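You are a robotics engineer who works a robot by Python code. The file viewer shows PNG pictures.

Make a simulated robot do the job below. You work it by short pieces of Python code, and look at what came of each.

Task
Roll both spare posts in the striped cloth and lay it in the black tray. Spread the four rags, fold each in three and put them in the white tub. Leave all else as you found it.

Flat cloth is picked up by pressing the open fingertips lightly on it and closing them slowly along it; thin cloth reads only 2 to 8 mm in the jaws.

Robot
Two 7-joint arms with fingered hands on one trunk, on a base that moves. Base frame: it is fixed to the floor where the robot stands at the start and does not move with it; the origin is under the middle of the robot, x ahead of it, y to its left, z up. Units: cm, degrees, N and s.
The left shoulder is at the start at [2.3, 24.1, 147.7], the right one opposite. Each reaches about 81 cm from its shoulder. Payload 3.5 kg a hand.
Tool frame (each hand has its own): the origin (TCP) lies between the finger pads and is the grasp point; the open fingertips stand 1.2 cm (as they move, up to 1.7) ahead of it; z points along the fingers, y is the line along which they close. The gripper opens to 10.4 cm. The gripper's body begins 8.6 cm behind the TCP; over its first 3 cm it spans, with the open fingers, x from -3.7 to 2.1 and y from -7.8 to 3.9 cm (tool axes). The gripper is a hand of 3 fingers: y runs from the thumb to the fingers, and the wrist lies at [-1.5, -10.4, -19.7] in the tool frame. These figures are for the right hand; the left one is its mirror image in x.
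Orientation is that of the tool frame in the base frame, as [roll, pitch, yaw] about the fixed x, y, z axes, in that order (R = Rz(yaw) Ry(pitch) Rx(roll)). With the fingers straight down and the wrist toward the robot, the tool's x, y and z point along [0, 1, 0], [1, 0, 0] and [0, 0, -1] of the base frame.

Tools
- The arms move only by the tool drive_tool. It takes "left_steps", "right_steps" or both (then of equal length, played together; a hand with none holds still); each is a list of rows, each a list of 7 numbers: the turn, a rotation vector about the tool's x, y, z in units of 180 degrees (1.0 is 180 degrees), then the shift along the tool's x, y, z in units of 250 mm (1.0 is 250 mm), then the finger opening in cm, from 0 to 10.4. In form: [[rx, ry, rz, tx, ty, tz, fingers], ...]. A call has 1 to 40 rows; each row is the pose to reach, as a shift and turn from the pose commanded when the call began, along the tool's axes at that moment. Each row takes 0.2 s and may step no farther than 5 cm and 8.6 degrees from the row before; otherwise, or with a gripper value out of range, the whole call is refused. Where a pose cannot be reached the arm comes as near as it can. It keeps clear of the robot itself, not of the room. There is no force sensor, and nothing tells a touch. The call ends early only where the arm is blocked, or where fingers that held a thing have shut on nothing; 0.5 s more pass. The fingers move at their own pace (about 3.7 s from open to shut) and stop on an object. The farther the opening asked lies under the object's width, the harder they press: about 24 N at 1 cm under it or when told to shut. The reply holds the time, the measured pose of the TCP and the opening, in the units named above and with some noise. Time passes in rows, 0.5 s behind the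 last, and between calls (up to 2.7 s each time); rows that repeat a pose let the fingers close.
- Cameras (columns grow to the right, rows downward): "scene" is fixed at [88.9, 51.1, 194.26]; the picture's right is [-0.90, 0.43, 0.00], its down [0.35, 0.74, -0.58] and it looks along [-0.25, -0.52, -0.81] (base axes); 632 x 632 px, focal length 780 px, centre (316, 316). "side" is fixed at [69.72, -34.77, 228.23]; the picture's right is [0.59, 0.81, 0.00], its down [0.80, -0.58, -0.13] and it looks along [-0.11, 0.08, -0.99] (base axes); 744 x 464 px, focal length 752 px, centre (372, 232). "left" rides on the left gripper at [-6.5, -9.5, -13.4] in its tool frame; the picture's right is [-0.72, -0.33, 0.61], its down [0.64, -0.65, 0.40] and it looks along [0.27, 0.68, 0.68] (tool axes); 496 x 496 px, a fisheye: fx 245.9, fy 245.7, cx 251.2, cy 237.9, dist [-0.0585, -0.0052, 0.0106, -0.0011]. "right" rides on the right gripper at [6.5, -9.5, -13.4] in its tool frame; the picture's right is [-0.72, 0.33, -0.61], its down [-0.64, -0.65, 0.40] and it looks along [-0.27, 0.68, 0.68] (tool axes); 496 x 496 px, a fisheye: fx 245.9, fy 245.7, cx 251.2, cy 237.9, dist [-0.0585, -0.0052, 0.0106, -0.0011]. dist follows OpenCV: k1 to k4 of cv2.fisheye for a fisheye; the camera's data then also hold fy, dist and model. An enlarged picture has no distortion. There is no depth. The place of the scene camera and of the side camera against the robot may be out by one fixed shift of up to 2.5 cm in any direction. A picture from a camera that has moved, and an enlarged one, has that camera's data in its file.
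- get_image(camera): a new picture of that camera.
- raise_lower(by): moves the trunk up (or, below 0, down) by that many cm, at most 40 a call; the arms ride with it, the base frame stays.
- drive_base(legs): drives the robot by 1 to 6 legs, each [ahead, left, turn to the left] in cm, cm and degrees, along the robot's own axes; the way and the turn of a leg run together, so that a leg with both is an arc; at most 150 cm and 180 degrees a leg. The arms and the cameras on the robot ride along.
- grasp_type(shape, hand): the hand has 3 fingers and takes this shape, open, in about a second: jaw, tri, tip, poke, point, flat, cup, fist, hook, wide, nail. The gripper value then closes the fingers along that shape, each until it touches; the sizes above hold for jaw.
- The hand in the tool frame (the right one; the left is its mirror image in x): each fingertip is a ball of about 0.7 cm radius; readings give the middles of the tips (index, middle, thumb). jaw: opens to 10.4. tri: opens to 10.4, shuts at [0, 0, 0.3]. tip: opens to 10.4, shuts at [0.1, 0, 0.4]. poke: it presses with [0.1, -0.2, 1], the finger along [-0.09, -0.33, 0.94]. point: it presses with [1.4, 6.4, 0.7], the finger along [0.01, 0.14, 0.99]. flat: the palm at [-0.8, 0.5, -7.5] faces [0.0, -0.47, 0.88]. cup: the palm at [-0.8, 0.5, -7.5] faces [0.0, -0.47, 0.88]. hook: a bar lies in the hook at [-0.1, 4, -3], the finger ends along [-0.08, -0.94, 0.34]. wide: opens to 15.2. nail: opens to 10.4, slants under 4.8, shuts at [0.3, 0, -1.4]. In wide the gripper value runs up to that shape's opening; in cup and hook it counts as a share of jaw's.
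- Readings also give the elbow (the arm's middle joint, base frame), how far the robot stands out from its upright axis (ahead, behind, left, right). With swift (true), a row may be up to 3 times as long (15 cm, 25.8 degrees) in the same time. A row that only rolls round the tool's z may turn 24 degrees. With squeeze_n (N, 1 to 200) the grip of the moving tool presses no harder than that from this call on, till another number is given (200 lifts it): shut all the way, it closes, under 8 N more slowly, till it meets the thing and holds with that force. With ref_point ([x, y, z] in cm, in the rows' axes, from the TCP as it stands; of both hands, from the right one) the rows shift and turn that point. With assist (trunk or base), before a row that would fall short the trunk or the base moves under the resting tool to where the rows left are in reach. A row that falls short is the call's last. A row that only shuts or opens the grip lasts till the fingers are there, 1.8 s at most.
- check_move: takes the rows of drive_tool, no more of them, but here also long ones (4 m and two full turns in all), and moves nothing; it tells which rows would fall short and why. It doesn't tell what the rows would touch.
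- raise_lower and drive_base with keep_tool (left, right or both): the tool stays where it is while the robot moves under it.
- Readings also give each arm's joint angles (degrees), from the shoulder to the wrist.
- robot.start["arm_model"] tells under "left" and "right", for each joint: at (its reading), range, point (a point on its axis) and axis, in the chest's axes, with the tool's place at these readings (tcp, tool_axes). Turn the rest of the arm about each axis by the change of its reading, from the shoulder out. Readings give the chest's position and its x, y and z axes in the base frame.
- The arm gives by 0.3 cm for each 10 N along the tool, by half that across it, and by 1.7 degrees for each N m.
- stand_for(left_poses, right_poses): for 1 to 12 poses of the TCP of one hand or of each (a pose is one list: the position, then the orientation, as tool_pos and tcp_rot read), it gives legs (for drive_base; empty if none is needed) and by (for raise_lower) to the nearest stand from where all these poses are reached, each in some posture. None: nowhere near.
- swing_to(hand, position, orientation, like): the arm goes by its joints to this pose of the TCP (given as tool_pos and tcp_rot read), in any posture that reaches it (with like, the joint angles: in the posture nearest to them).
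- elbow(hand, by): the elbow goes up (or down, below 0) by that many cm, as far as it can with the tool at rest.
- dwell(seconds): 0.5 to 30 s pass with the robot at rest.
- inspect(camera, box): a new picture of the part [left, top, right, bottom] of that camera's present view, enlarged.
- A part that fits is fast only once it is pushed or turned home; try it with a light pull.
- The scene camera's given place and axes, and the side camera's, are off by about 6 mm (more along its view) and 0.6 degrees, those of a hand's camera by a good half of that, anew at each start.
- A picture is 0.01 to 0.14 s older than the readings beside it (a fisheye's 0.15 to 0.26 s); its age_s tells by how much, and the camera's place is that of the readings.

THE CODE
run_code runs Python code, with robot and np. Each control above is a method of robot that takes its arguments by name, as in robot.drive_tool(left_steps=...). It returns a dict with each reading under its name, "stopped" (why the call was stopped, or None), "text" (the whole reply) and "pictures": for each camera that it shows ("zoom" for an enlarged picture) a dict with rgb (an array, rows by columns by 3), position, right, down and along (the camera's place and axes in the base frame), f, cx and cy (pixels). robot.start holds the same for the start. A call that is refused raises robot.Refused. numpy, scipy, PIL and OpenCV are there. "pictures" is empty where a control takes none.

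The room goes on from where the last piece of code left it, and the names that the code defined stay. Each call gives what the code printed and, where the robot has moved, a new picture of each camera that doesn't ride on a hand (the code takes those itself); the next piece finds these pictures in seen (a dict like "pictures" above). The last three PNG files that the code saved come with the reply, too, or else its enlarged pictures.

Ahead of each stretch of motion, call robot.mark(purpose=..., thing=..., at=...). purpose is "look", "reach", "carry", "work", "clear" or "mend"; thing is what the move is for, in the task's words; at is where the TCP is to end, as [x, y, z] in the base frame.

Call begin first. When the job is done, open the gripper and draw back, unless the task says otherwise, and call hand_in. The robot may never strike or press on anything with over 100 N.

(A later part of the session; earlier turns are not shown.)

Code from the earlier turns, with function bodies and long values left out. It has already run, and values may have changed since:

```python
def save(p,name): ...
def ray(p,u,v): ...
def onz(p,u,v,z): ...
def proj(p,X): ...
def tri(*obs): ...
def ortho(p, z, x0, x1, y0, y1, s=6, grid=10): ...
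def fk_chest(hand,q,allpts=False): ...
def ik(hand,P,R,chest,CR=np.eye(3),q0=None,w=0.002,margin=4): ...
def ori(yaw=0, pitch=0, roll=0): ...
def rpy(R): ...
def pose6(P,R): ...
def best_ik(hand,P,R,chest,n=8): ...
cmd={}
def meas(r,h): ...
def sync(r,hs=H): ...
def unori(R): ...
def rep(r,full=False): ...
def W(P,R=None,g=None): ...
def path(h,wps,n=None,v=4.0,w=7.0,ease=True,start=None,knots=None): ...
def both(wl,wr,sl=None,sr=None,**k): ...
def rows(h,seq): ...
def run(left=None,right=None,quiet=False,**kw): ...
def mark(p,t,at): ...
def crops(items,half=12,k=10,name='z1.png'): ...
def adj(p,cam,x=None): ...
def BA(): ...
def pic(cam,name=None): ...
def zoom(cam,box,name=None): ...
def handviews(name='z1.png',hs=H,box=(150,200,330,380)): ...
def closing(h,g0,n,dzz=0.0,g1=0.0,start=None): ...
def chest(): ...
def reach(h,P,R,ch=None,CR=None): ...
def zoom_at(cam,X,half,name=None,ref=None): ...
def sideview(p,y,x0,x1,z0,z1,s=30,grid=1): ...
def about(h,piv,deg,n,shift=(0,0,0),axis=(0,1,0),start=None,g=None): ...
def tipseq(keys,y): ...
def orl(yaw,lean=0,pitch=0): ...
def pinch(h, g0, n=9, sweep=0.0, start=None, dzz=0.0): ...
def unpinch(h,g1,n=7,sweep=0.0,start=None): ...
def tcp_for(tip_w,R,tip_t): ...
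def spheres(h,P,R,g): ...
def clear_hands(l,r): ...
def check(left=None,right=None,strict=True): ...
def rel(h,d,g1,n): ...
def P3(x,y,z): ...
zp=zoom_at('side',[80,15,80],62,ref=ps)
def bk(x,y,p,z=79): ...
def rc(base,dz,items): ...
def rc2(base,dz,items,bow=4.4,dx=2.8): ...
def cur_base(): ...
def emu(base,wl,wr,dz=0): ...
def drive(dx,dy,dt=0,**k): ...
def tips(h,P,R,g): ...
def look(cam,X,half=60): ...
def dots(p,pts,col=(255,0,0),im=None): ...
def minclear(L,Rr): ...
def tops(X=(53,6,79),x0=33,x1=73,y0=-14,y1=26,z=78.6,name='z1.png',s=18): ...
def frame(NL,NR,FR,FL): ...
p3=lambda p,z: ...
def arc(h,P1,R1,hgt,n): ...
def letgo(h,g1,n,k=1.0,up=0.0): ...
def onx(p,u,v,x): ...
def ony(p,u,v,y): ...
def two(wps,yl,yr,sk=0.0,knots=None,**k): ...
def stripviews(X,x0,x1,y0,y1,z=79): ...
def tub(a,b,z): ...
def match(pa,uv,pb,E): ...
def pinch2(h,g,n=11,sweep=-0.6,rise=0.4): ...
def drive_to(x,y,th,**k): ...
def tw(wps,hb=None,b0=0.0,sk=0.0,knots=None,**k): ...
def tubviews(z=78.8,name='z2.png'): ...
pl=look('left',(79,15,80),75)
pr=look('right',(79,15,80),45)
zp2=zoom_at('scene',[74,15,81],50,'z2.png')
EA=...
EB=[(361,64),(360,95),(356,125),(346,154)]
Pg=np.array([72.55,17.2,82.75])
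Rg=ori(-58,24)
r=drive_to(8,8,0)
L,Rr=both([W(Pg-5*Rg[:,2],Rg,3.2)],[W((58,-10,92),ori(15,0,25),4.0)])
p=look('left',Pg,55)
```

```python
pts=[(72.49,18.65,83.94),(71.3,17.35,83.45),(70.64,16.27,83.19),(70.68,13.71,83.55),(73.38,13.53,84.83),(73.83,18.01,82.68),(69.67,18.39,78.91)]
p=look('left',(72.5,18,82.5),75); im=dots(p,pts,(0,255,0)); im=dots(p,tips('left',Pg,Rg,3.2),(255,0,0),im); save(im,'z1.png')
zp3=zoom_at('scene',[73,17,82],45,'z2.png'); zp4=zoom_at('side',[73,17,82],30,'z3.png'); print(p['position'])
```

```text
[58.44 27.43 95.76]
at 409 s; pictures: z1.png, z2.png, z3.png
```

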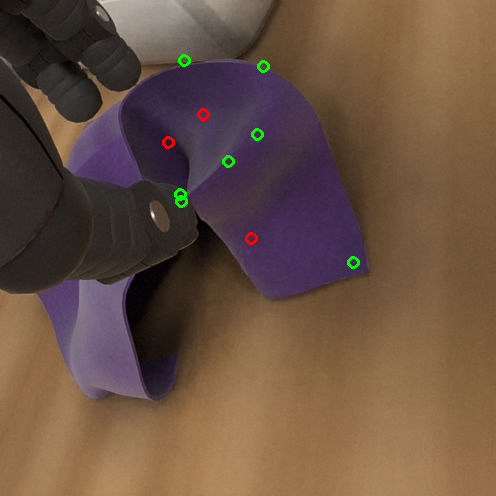

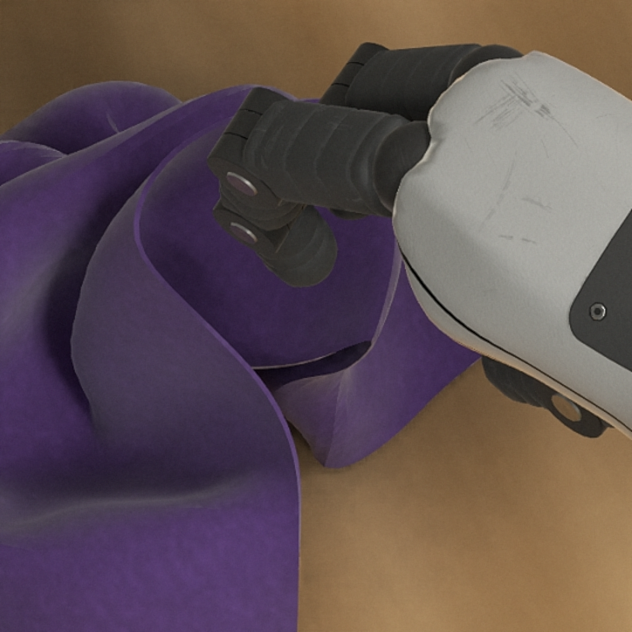

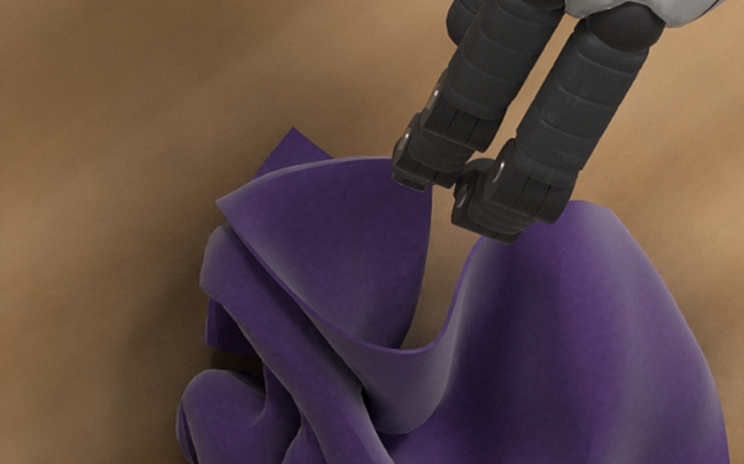

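```python
L=path('left',[W(Pg,Rg,3.2)],n=4)+closing('left',3.2,6,start=(Pg,Rg,3.2))
run(L,squeeze_n=20); save(look('left',Pg,50),'z1.png')
```

```text
t 409.8 stopped None
  left [72.05 17.73 84.58] ypr [-58.1  24.1  -0.1] gap 3.09 | err [-0.5   0.53  1.83] 0.2 q [ 62   3 -24   9  95 -51 -99] elb [39.8, 32.6, 112.3]
  right [ 58.02 -10.    92.  ] ypr [14.9 -0.  24.8] gap 4.03 | err [0.02 0.   0.  ] 0.2 q [ 28  37 -26 100  56 -62  20] elb [25.1, -33.1, 104.6]
time: 409.8
left_tool_pos: [72.05, 17.73, 84.58]
left_tcp_rot: [155.9, 0.1, 31.9]
left_finger_gap: 3.09
left_shape: jaw
left_fingertips: [[-0.67, 2.3, 0.38], [1.07, 2.41, 0.36], [0.02, -2.35, 0.26]]
left_joint angles: [61.8, 3.0, -23.8, 9.3, 95.3, -50.9, -99.3]
left_elbow: [39.8, 32.6, 112.3]
left hand out of reach, approached as far as the arm can: row 3 (row 3: the arm is stretched; short by 0.9 cm and 0.0 degrees)
right_tool_pos: [58.02, -10.0, 92.0]
right_tcp_rot: [180.0, -24.8, 104.9]
right_finger_gap: 4.03
right_shape: jaw
right_fingertips: [[0.56, 2.7, 0.35], [-1.14, 2.7, 0.42], [-0.02, -2.82, 0.24]]
right_joint angles: [27.6, 37.0, -25.8, 100.5, 56.0, -62.1, 19.6]
right_elbow: [25.1, -33.1, 104.6]
left joints allow a turn about the tool's z of: [0.0, 0.0]
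trunk travel left (down, up): [-36.1, 39.3]
robot x, y, heading: [8.37, 8.4, 0.3]
stands out: [68.0, 24.0, 31.0, 49.0]
chest position: [11.11, 8.12, 126.71]
chest axes: [[0.9965, 0.0007, -0.0837], [-0.0007, 1.0, -0.0001], [0.0837, 0.0002, 0.9965]]
Traceback (most recent call last):
  File "code156", line 2, in <module>
    run(L,squeeze_n=20); save(look('left',Pg,50),'z1.png')
    ~~~^^^^^^^^^^^^^^^^
  File "code11", line 61, in run
    rep(r,True); sync(r,list(S)); raise RuntimeError('stopped: %s'%r['stopped'])
                                  ^^^^^^^^^^^^^^^^^^^^^^^^^^^^^^^^^^^^^^^^^^^^^^
RuntimeError: stopped: None
at 410 s; pictures: scene, side
```

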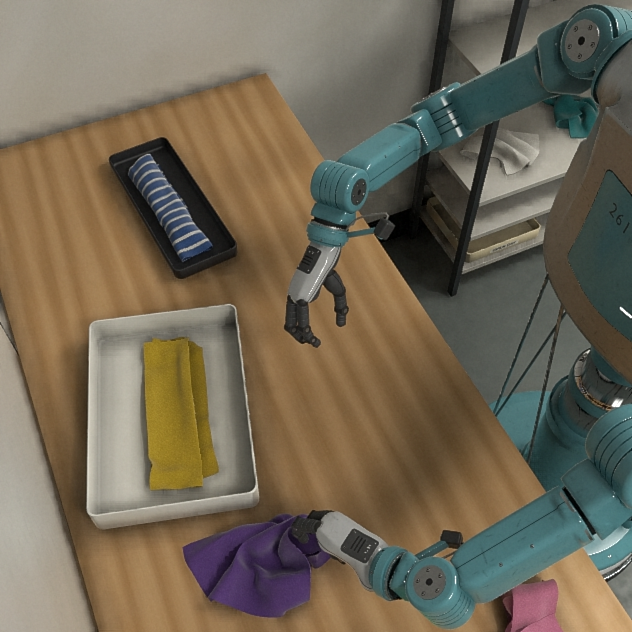

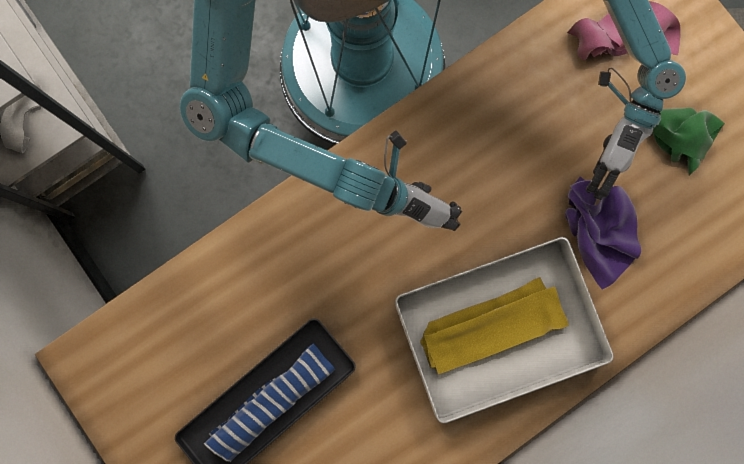

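```python
_run=run
def run(left=None,right=None,quiet=False,nocheck=False,**kw):
    if not nocheck: check(left,right)
    return _run(left,right,quiet,**kw)
Rg=orl(-52,8,22)
L=path('left',[W(Pg,Rg,3.2)],n=3)+closing('left',3.2,6,start=(Pg,Rg,3.2))
run(L,squeeze_n=20); save(look('left',Pg,50),'z1.png')
```

```text
check: every row is in reach
t 413.2 stopped None
  left [72.53 17.24 82.7 ] ypr [-55.   26.8   7.3] gap 1.09 | err [-0.02  0.04 -0.05] 0.2 q [ 48   6 -25  33  92 -38 -92] elb [35.5, 34.3, 106.3]
  right [ 58.01 -10.01  92.01] ypr [14.9 -0.  24.8] gap 4.03 | err [ 0.01 -0.01  0.01] 0.2 q [ 28  37 -26 100  56 -62  20] elb [25.1, -33.1, 104.6]
at 413 s; pictures: scene, side, z1.png
```

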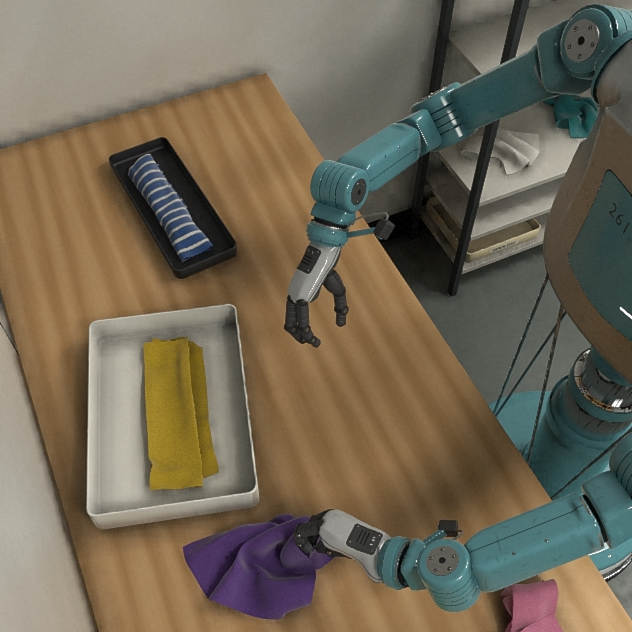

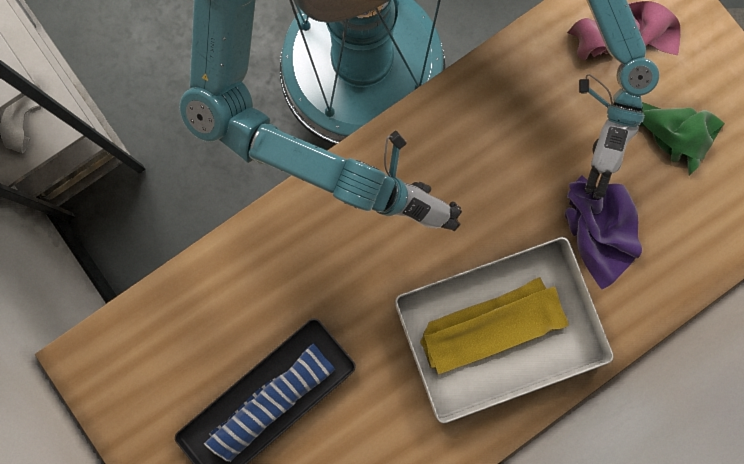

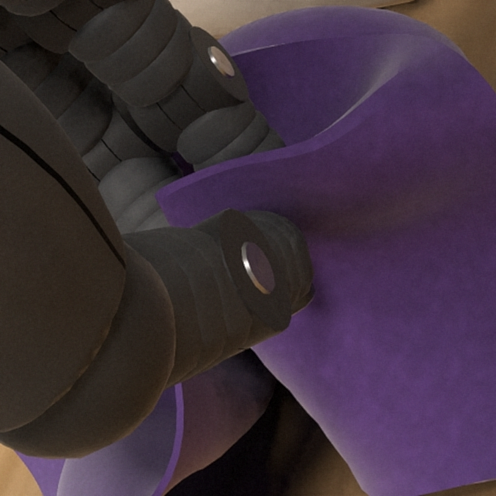

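```python
mark('work','purple rag (spread)',(60,12,114))
L=path('left',[W((71,17.5,93),orl(-45,8,16),0),W((67,16,106),orl(-28,10,6)),W((60,12,114),ori(-10,12))],knots=[3.5,4.5,4])
print(len(L),minclear(L,[cmd['right']]*len(L))); run(L)
r=robot.dwell(seconds=1.0)
zs=zoom_at('scene',[60,11,96],120,'z1.png'); zr=look('right',(60,11,92),130); zl=look('left',(60,11,92),70); save(np.hstack([zl['rgb'],zr['rgb']]),'z2.png'); zd=zoom_at('side',[60,11,90],55,'z3.png')
```

```text
12 (np.float64(22.7), array([ 46.,   7., 126.]), array([ 48., -12., 108.]))
check: every row is in reach
t 416.1 stopped None
  left [ 59.92  11.96 114.  ] ypr [-9.8 12.1  0. ] gap 0.73 | err [-0.08 -0.04  0.  ] 0.2 q [  64   12  -46  112   22 -105   46] elb [39.9, 36.4, 113.1]
  right [ 58.02 -10.    92.02] ypr [14.9 -0.  24.8] gap 4.03 | err [0.02 0.   0.02] 0.2 q [ 28  37 -26 100  56 -62  20] elb [25.1, -33.1, 104.7]
at 420 s; pictures: scene, side, z1.png, z2.png, z3.png
```

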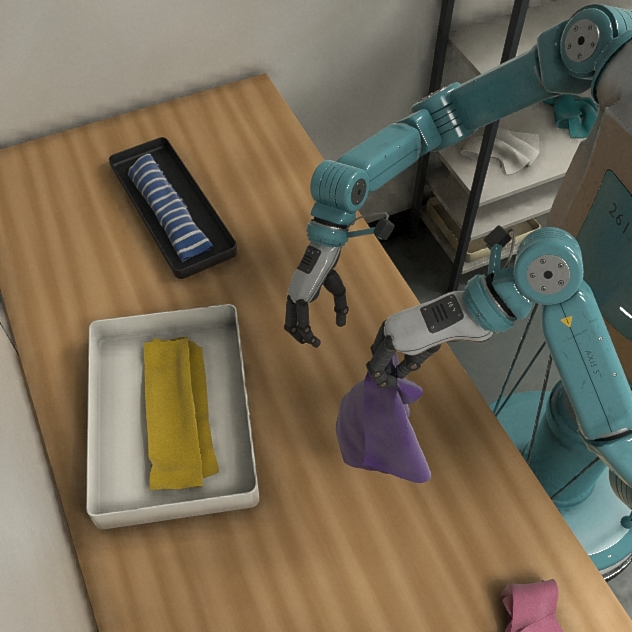

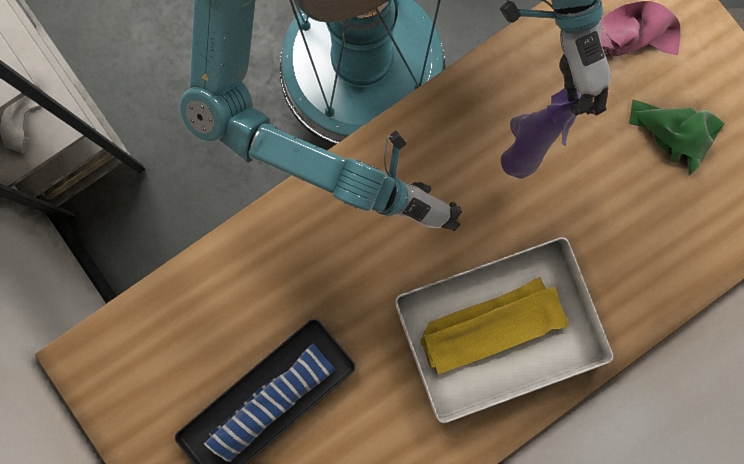

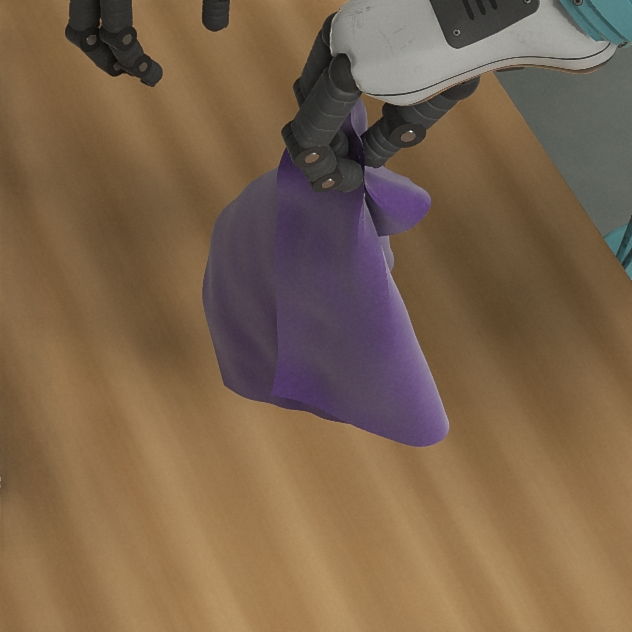

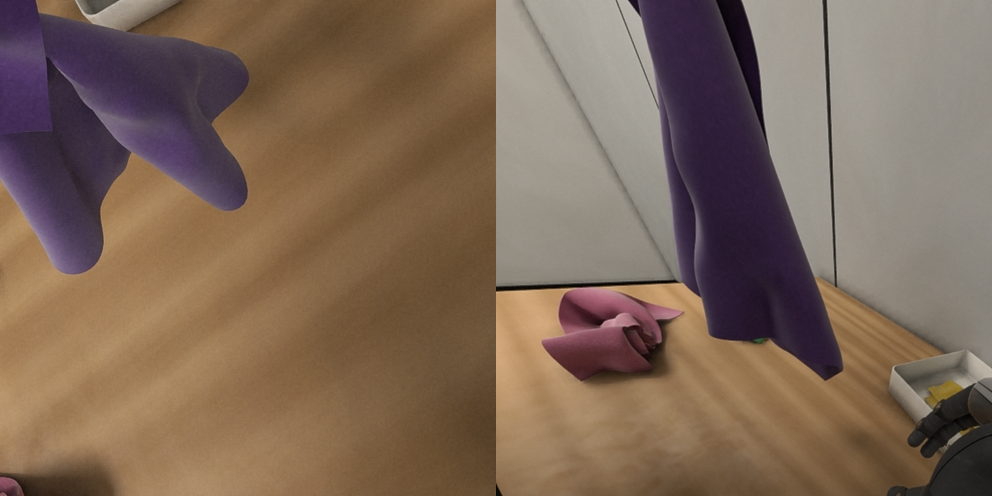

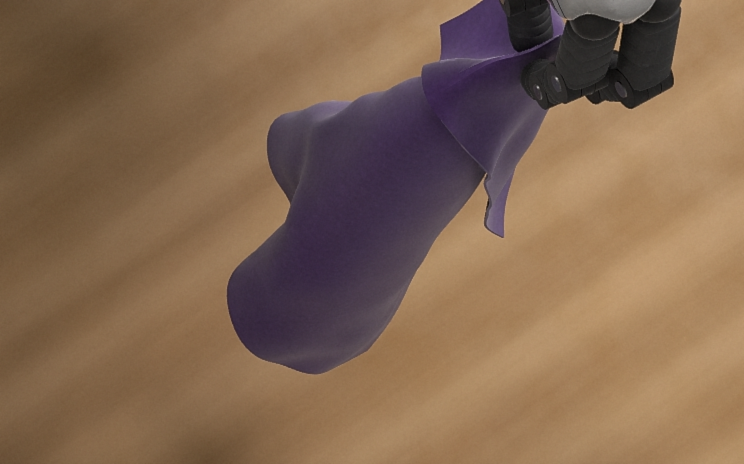

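```python
zl=look('left',(60,11.5,110),70); zr=look('right',(60,11,104),90); save(np.hstack([zl['rgb'],zr['rgb']]),'z2.png')
save(np.hstack([pic('left')['rgb'],pic('right')['rgb']]),'z1.png'); zd=zoom_at('side',[60,12,110],30,'z3.png')
```

```text
at 420 s; pictures: z2.png, z1.png, z3.png
```

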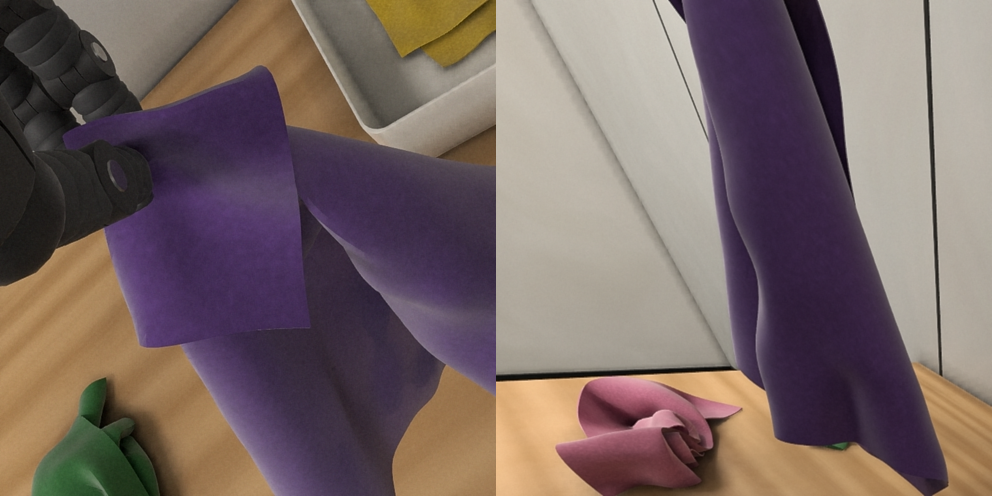

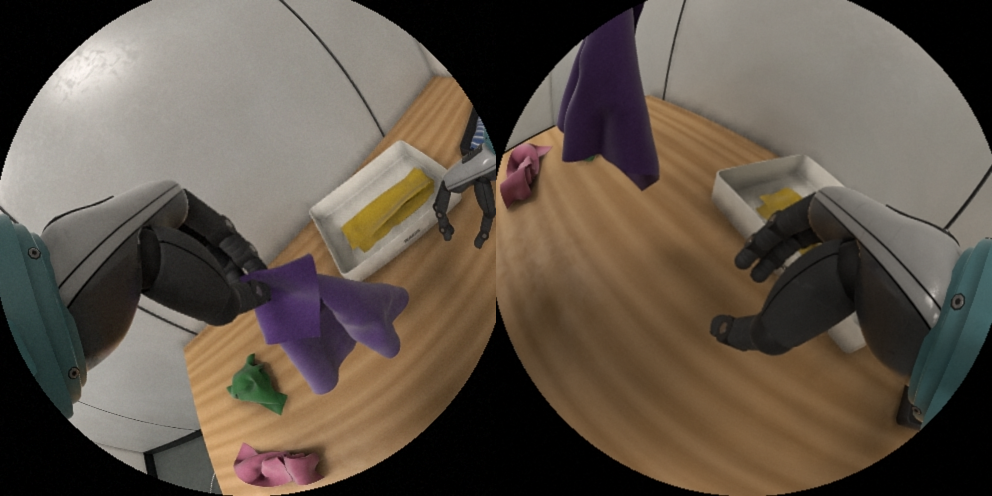

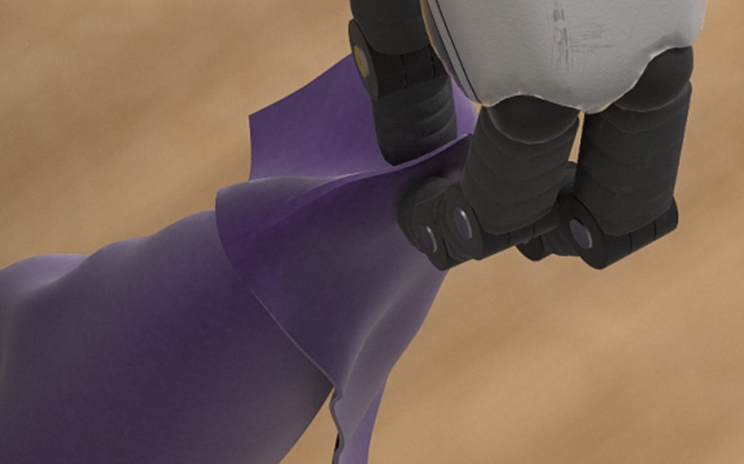

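```python
zs2=zoom_at('scene',[58,11,110],40,'z1.png')
print('P3',tri((zl,310,328),(zd,250,115)))
print('top right',tri((zl,266,67),(zd,218,195)))
zd2=zoom_at('side',[58,13,110],40,'z3.png')
```

```text
P3 (array([ 56.39,  11.81, 108.75]), [0.13, 0.13])
top right (array([ 57.94,   7.94, 114.5 ]), [0.22, 0.22])
at 420 s; pictures: z1.png, z3.png
```

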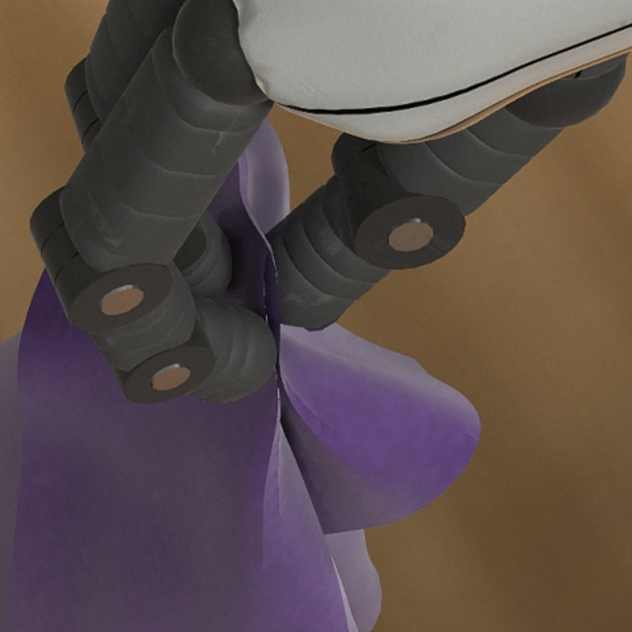

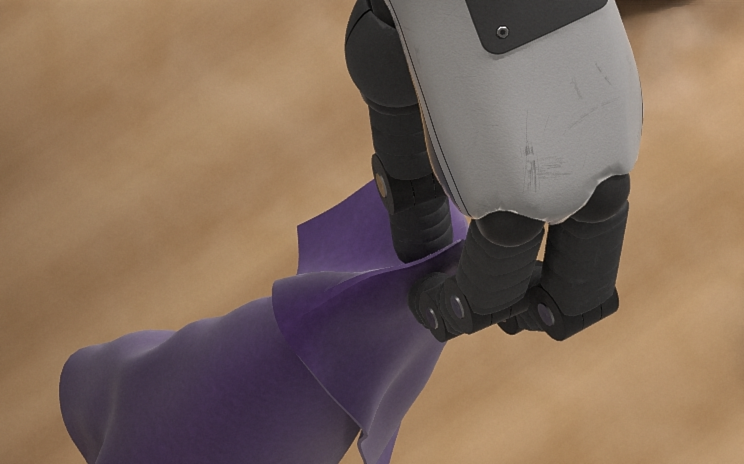

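```python
zs=zoom_at('scene',[61,13,97],55,'z1.png'); zd=zoom_at('side',[61,12,97],42,'z2.png'); zr=look('right',(62,12,97),60); save(zr,'z3.png')
```

```text
at 420 s; pictures: z1.png, z2.png, z3.png
```

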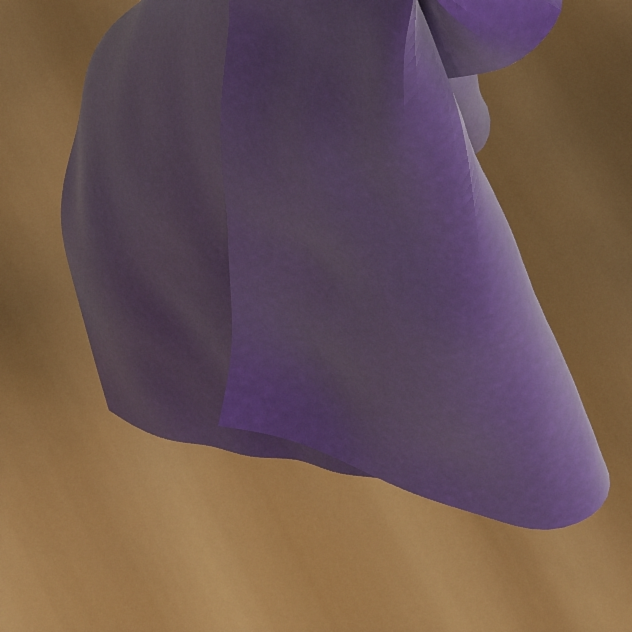

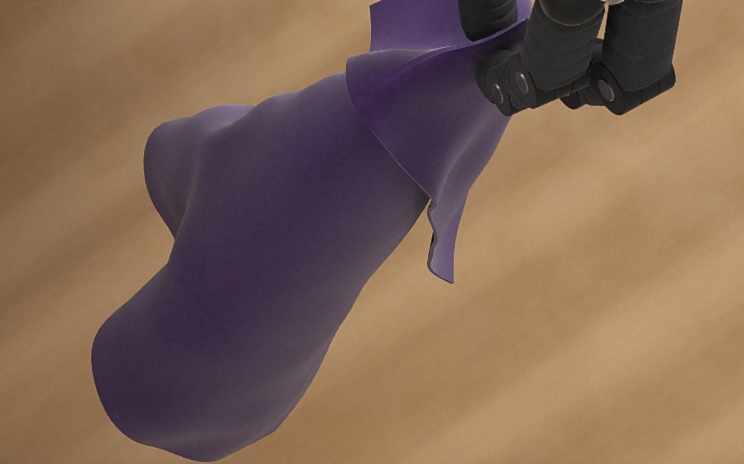

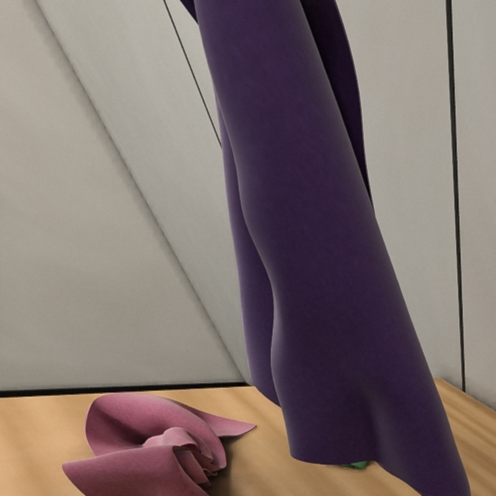

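```python
print('P4',tri((zs,219,424),(zd,453,283)))
E=[(453,283),(432,272),(428,258),(433,232),(428,212),(432,198),(405,172),(375,135),(350,95),(347,65)]
for uv in [(228,385),(232,330),(228,260),(226,200),(228,120),(230,20)]: print(uv,match(zs,uv,zd,E))
E=[(453,283),(455,245),(462,210),(470,185),(490,150),(512,115)]
for uv in [(260,431),(310,449),(375,475),(450,503)]: print('b',uv,match(zs,uv,zd,E))
print('low',tri((zs,108,408),(zd,275,430)))
```

```text
P4 (array([63.87, 13.73, 95.12]), [0.01, 0.01])
(228, 385) (array([63.43, 13.23, 95.9 ]), [0.0, 0.0])
(232, 330) (array([63.11, 12.63, 97.45]), [0.0, 0.0])
(228, 260) (array([62.99, 11.91, 99.68]), [0.0, 0.0])
(226, 200) (array([ 62.9 ,  11.39, 101.67]), [0.0, 0.0])
(228, 120) (array([ 62.71,  10.79, 104.35]), [0.0, 0.0])
(230, 20) (array([ 62.4 ,   9.95, 107.3 ]), [0.0, 0.0])
b (260, 431) (array([63.12, 14.33, 95.22]), [0.01, 0.01])
b (310, 449) (array([62.26, 15.24, 95.24]), [0.01, 0.01])
b (375, 475) (array([61.33, 16.65, 95.73]), [0.01, 0.01])
b (450, 503) (array([60.48, 18.25, 96.56]), [0.16, 0.16])
low (array([63.98,  8.74, 86.3 ]), [0.03, 0.03])
at 420 s; pictures: none, as the robot has not moved
```

```python
E=[(325,535),(380,525),(430,505),(465,470),(480,430),(470,400),(445,378),(415,358),(385,350)]
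for uv in [(140,345),(160,347),(200,341),(250,333),(290,329)]: print('E2',uv,match(zl,uv,zs2,E))
E=[(250,115),(252,150),(250,182),(232,187),(218,195)]
for uv in [(305,260),(298,200),(288,130),(277,85)]: print('E1',uv,match(zl,uv,zd2,[(297,226),(299,250),(297,274),(283,277),(273,284)]))
E=[(297,226),(320,216),(345,200),(372,181)]
for uv in [(200,341),(250,333),(290,329)]: print('E2side',uv,match(zl,uv,zd2,E))
```

```text
E2 (140, 345) (array([ 57.61,  14.89, 111.12]), [0.0, 0.0])
E2 (160, 347) (array([ 57.62,  14.71, 110.52]), [0.0, 0.0])
E2 (200, 341) (array([ 57.96,  14.28, 109.05]), [0.0, 0.0])
E2 (250, 333) (array([ 56.63,  12.7 , 109.86]), [0.0, 0.0])
E2 (290, 329) (array([ 58.2 ,  12.82, 106.17]), [0.0, 0.0])
E1 (305, 260) (array([ 57.45,  10.65, 109.2 ]), [0.0, 0.0])
E1 (298, 200) (array([ 57.57,   9.56, 110.92]), [0.0, 0.0])
E1 (288, 130) (array([ 57.73,   8.6 , 112.84]), [0.18, 0.18])
E1 (277, 85) (array([ 57.83,   8.09, 114.02]), [0.25, 0.25])
E2side (200, 341) (array([ 56.83,  13.59, 110.7 ]), [0.01, 0.01])
E2side (250, 333) (array([ 56.7 ,  12.72, 109.75]), [0.01, 0.01])
E2side (290, 329) (array([ 56.49,  12.03, 109.05]), [0.0, 0.0])
at 420 s; pictures: none, as the robot has not moved
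```

```python
mark('reach','purple rag (second corner)',(54,11,96.5))
L,Rr=both([W((50,13,113),ori(-50,12))],[W((57,-3,98.5),ori(25,0,70),3.6)],v=1.5)
print(len(L),minclear(L,Rr)); run(L,Rr); robot.dwell(seconds=1.0)
zs=zoom_at('scene',[52,12,96],60,'z1.png'); zd=zoom_at('side',[52,11,97],42,'z2.png'); zr=look('right',(53,11,97),70); save(zr,'z3.png')
```

```text
7 (np.float64(19.9), array([ 50.,  12., 113.]), array([59., -1., 99.]))
check: every row is in reach
t 421.6 stopped None
  left [ 50.04  12.96 112.96] ypr [-49.9  12.2   0.1] gap 0.73 | err [ 0.04 -0.04 -0.04] 0.2 q [ 54  25 -35 130  54 -92  20] elb [35.8, 43.6, 110.1]
  right [57.02 -3.01 98.52] ypr [24.8  0.2 70.2] gap 3.7 | err [ 0.02 -0.01  0.02] 0.3 q [ 31  24 -16  77  99 -70   1] elb [27.7, -27.7, 102.8]
at 425 s; pictures: scene, side, z1.png, z2.png, z3.png
```

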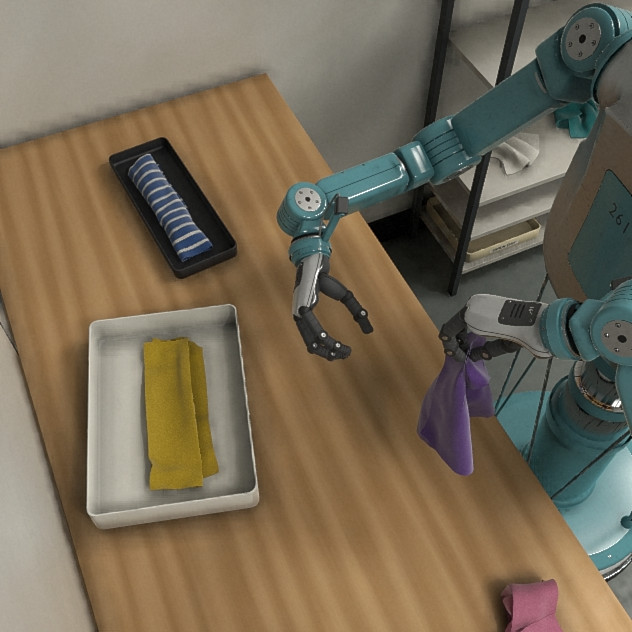

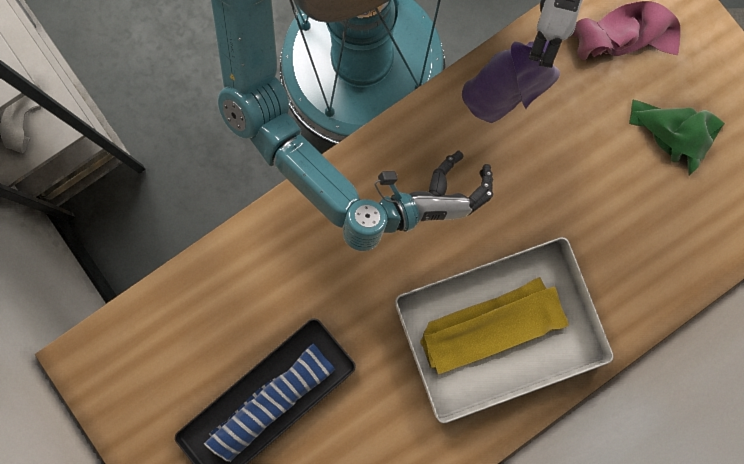

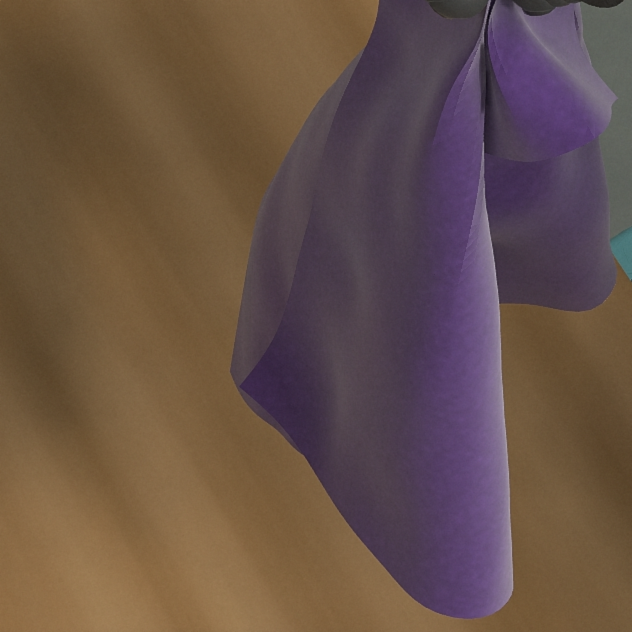

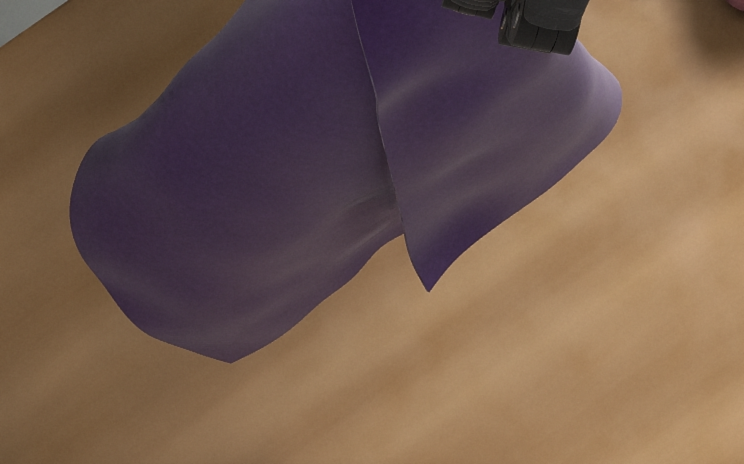

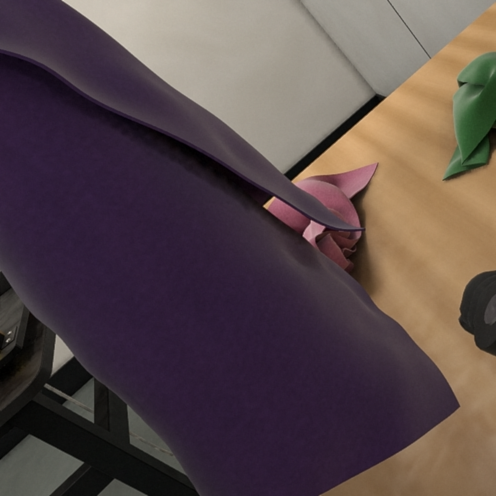

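```python
print('P4',tri((zs,239,387),(zd,429,292),(zr,365,229)))
E=[(429,292),(410,258),(400,210),(385,150),(375,90),(352,0)]
for uv in [(335,229),(310,218),(280,197),(240,175),(190,147)]: print('A',uv,match(zr,uv,zd,E))
E=[(429,292),(450,260),(490,230),(540,196),(590,155)]
for uv in [(260,410),(300,452),(330,505),(370,560)]: print('b',uv,match(zs,uv,zd,E))
E=[(231,363),(290,330),(350,282),(375,250),(403,233)]
for uv in [(458,405),(410,335),(370,300),(330,262),(295,232),(265,208)]: print('body',uv,match(zr,uv,zd,E))
```

```text
P4 (array([54.17, 12.23, 93.61]), [0.15, 0.23, 0.16])
A (335, 229) (array([53.11, 12.29, 94.6 ]), [0.01, 0.01])
A (310, 218) (array([52.68, 12.08, 96.05]), [0.01, 0.01])
A (280, 197) (array([52.46, 11.61, 98.03]), [0.01, 0.01])
A (240, 175) (array([ 52.04,  11.17, 100.15]), [0.02, 0.02])
A (190, 147) (array([ 51.56,  10.69, 102.5 ]), [0.01, 0.01])
b (260, 410) (array([54.05, 13.01, 93.89]), [0.0, 0.0])
b (300, 452) (array([53.88, 14.73, 94.41]), [0.0, 0.0])
b (330, 505) (array([53.88, 16.34, 94.25]), [0.0, 0.0])
b (370, 560) (array([53.86, 18.25, 94.6 ]), [0.01, 0.01])
body (458, 405) (array([51.01, 11.37, 81.47]), [0.02, 0.02])
body (410, 335) (array([52.03,  9.4 , 88.98]), [0.03, 0.03])
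body (370, 300) (array([51.88, 12.17, 90.28]), [0.0, 0.0])
body (330, 262) (array([52.  , 11.85, 93.69]), [0.09, 0.09])
body (295, 232) (array([52.17, 10.87, 96.55]), [0.3, 0.3])
body (265, 208) (array([52.26, 10.15, 98.62]), [0.47, 0.47])
at 425 s; pictures: none, as the robot has not moved
```

```python
Rg=ori(25,0,70); g=(np.array([54.35,14.35,95.1]),Rg,3.6)
Rr=path('right',[W((54.3,7.5,94.7),Rg,3.6),W((54.25,12.3,94.6)),g],knots=[3.5,2.8,1.7])
Rr+=pinch('right',3.6,7,-0.65,start=g)+[]
Rr+=[Rr[-1]]
print(len(Rr),minclear([cmd['left']]*len(Rr),Rr)); run(None,Rr,squeeze_n=20)
save(look('right',g[0],60),'z3.png'); zs=zoom_at('scene',[52,12,96],60,'z1.png'); zd=zoom_at('side',[52,11,97],42,'z2.png')
```

```text
16 (np.float64(10.7), array([ 50.,  12., 113.]), array([ 50.,   0., 106.]))
check: every row is in reach
t 428.5 stopped None
  left [ 50.04  12.93 112.97] ypr [-49.8  12.2   0. ] gap 0.73 | err [ 0.04 -0.07 -0.03] 0.3 q [ 54  25 -35 130  54 -92  20] elb [35.8, 43.5, 110.1]
  right [53.31 13.84 95.12] ypr [24.9  0.1 70.1] gap 0.0 | err [ 0.02 -0.02  0.02] 0.2 q [ 29  13 -34  82  88 -50   9] elb [27.3, -21.2, 100.3]
at 430 s; pictures: scene, side, z3.png, z1.png, z2.png
```

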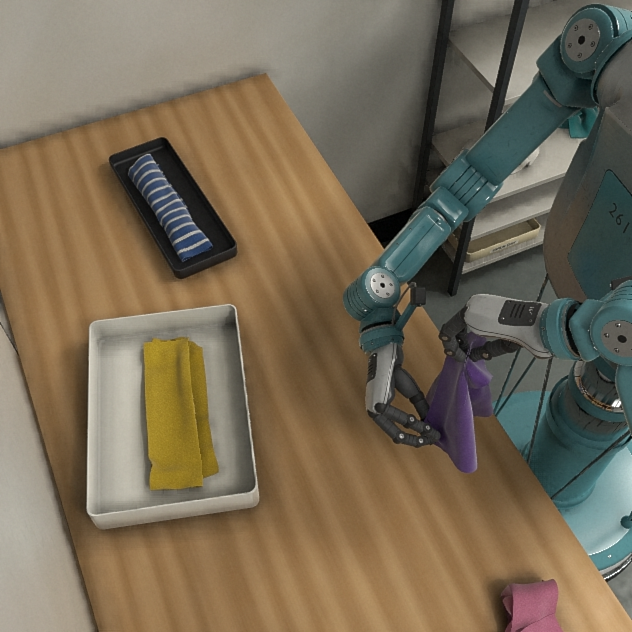

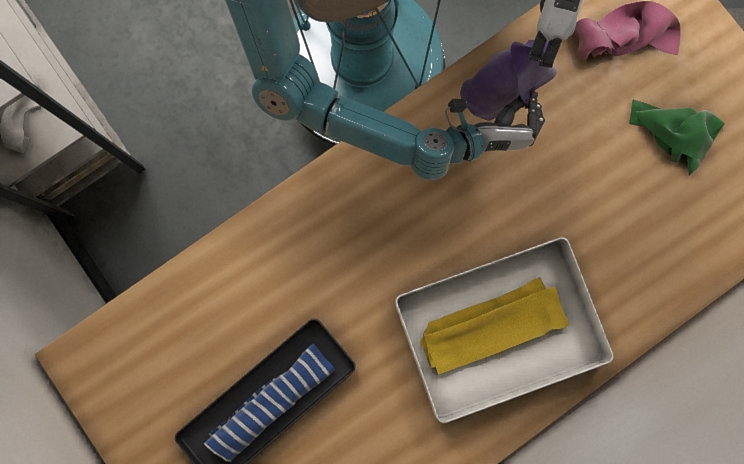

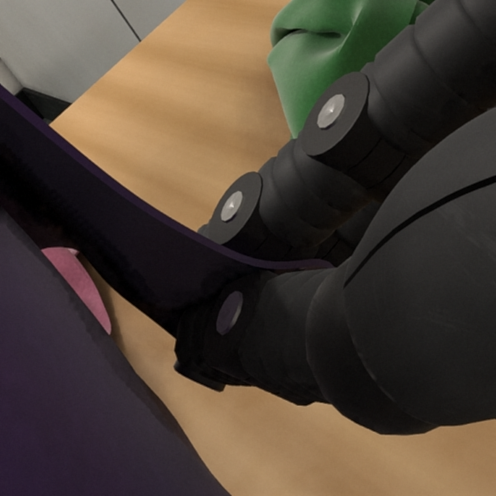

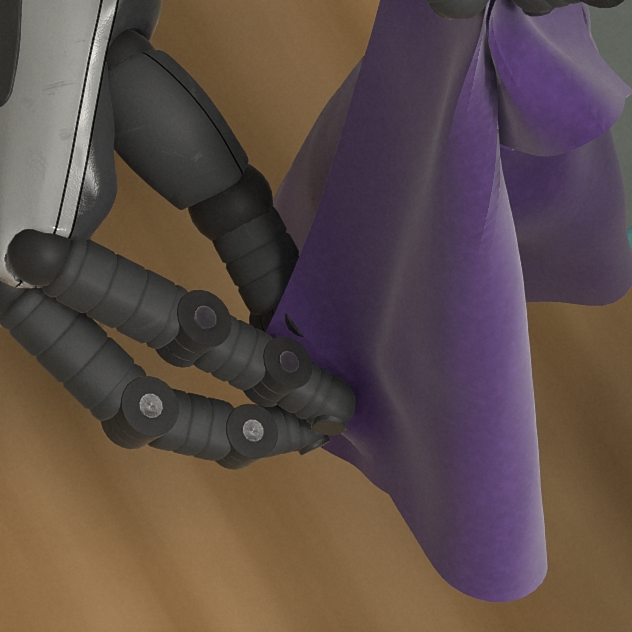

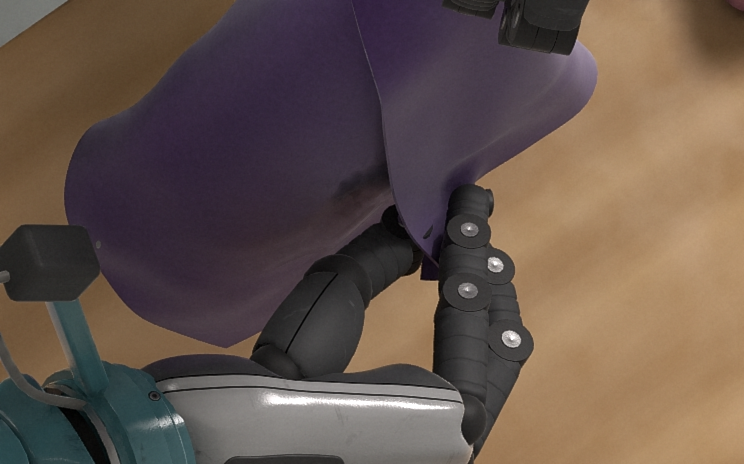

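```python
mark('work','purple rag (spread)',(64,18,104))
L,Rr=both([W((53,16,111),ori(-48,10),0),W((58,17.5,107.5),ori(-45,5)),W((63,18,104.5),ori(-45,0))],
          [W((55.5,6.3,96.2),ori(18,0,52),0),W((59.5,0.7,101.5),ori(8,0,26)),W((63.5,0.2,108),ori(0,0,3))],knots=[3.5,4,4])
print(len(L),minclear(L,Rr),[round(float(np.linalg.norm(a[0]-b[0])),1) for a,b in zip(L,Rr)]); run(L,Rr)
zs=zoom_at('scene',[63,9,94],130,'z1.png'); 
save(np.hstack([pic('left')['rgb'],pic('right')['rgb']]),'z2.png')
```

```text
12 (np.float64(10.5), array([ 51.,  20., 119.]), array([ 53.,   6., 123.])) [17.9, 17.7, 17.7, 17.9, 18.0, 18.0, 18.0, 17.7, 17.6, 17.7, 17.9, 18.1]
check: every row is in reach
t 432.9 stopped None
  left [ 63.03  17.92 104.49] ypr [-45.2  -0.    0.3] gap 0.71 | err [ 0.03 -0.08 -0.01] 0.4 q [ 59  23 -40  93  53 -84   0] elb [37.4, 42.2, 111.6]
  right [ 63.52   0.31 107.99] ypr [-0.1 -0.1  2.9] gap 0.0 | err [ 0.02  0.11 -0.01] 0.2 q [ 66  18 -50  98  32 -99  53] elb [39.9, -22.9, 114.2]
at 435 s; pictures: scene, side, z1.png, z2.png
```

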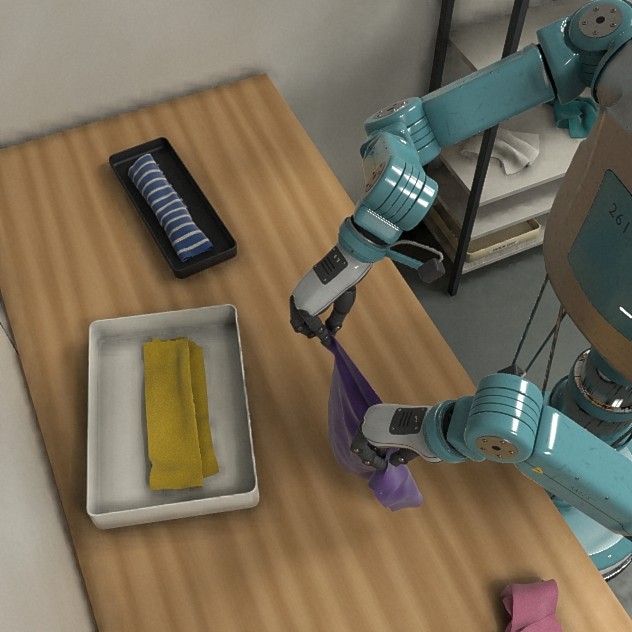

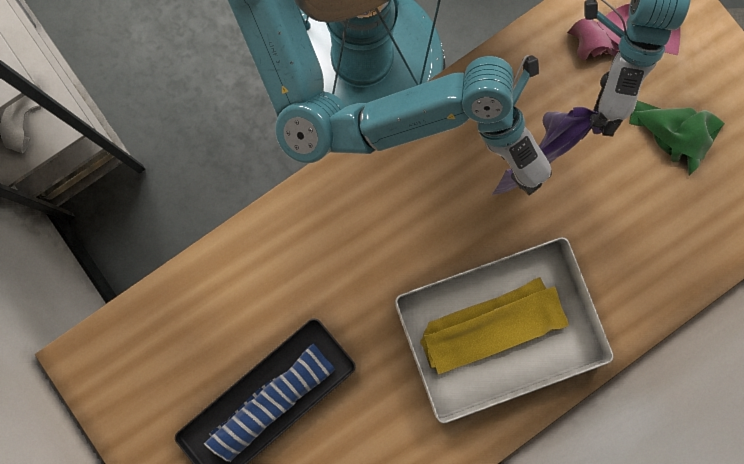

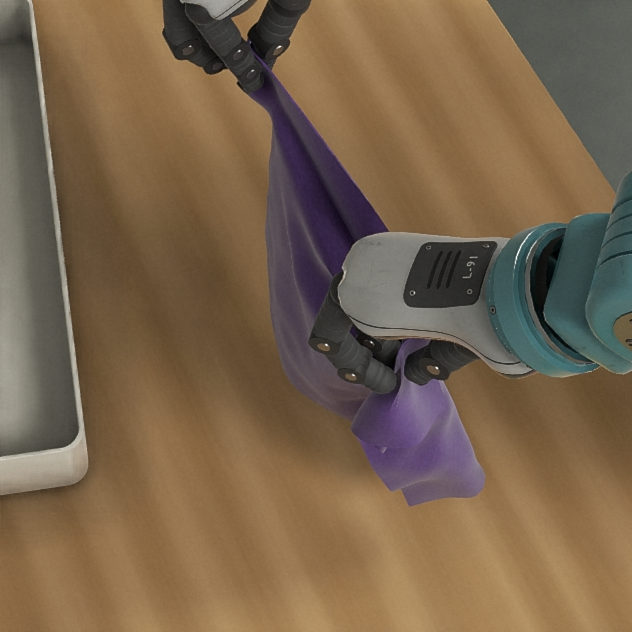

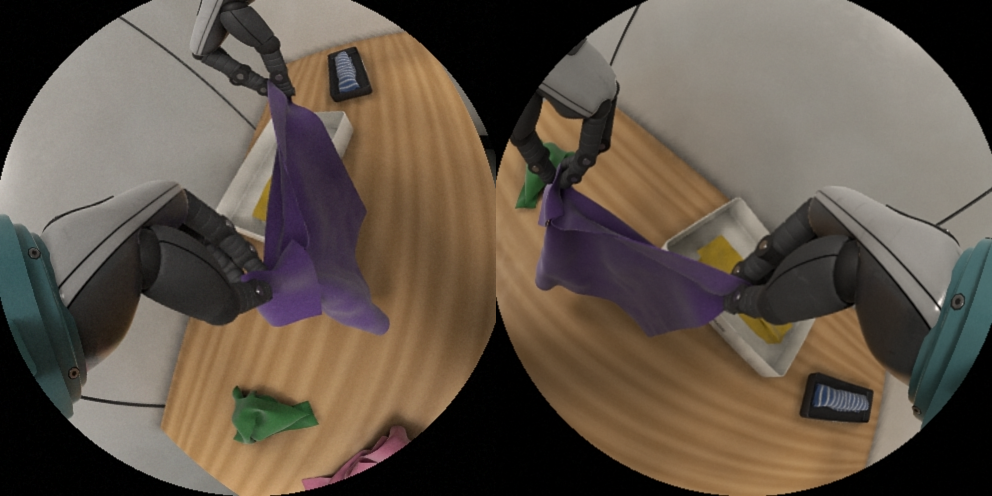

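```python
mark('mend','purple rag (take the true corner)',(57,9,90))
L,Rr=both([W((59.5,15.5,101.5),ori(-40,0,-12),0),W((56.5,11.5,99.3),ori(-35,0,-28))],[W((59.5,1.7,111.5),ori(0,4,0),0),W((56,3,114),ori(5,8,0))],knots=[3,3])
L+=[(L[-1][0],L[-1][1],g) for g in (1.2,2.4,3.4)]
L+=path('left',[W(L[-1][0]-3.5*L[-1][1][:,2]+[0,1.5,-0.5],None,3.6),W((57,20,94),ori(-15,0,-68),3.6)],start=L[-1],knots=[2,6])
Rr+=[Rr[-1]]*(len(L)-len(Rr))
print(len(L),minclear(L,Rr)); run(L,Rr); robot.dwell(seconds=1.0)
zs=zoom_at('scene',[56,6,90],65,'z1.png'); zd=zoom_at('side',[56,5,92],42,'z2.png'); zl=look('left',(56,6,91),80); zr=look('right',(56,5,91),50); save(np.hstack([zl['rgb'],zr['rgb']]),'z3.png')
```

```text
18 (np.float64(9.1), array([ 49.,  19., 117.]), array([ 48.,   9., 125.]))
check: every row is in reach
t 440.9 stopped None
  left [57.   20.02 93.95] ypr [-15.1  -0.1 -67.9] gap 3.49 | err [ 0.    0.02 -0.05] 0.2 q [ 21  20  -8  82  90 -64   2] elb [23.8, 42.3, 100.0]
  right [ 56.03   2.95 114.08] ypr [4.8 7.9 0.1] gap 0.0 | err [ 0.03 -0.05  0.08] 0.2 q [  75   20  -57  119   36 -110   65] elb [41.2, -23.7, 118.0]
at 442 s; pictures: scene, side, z1.png, z2.png, z3.png
```

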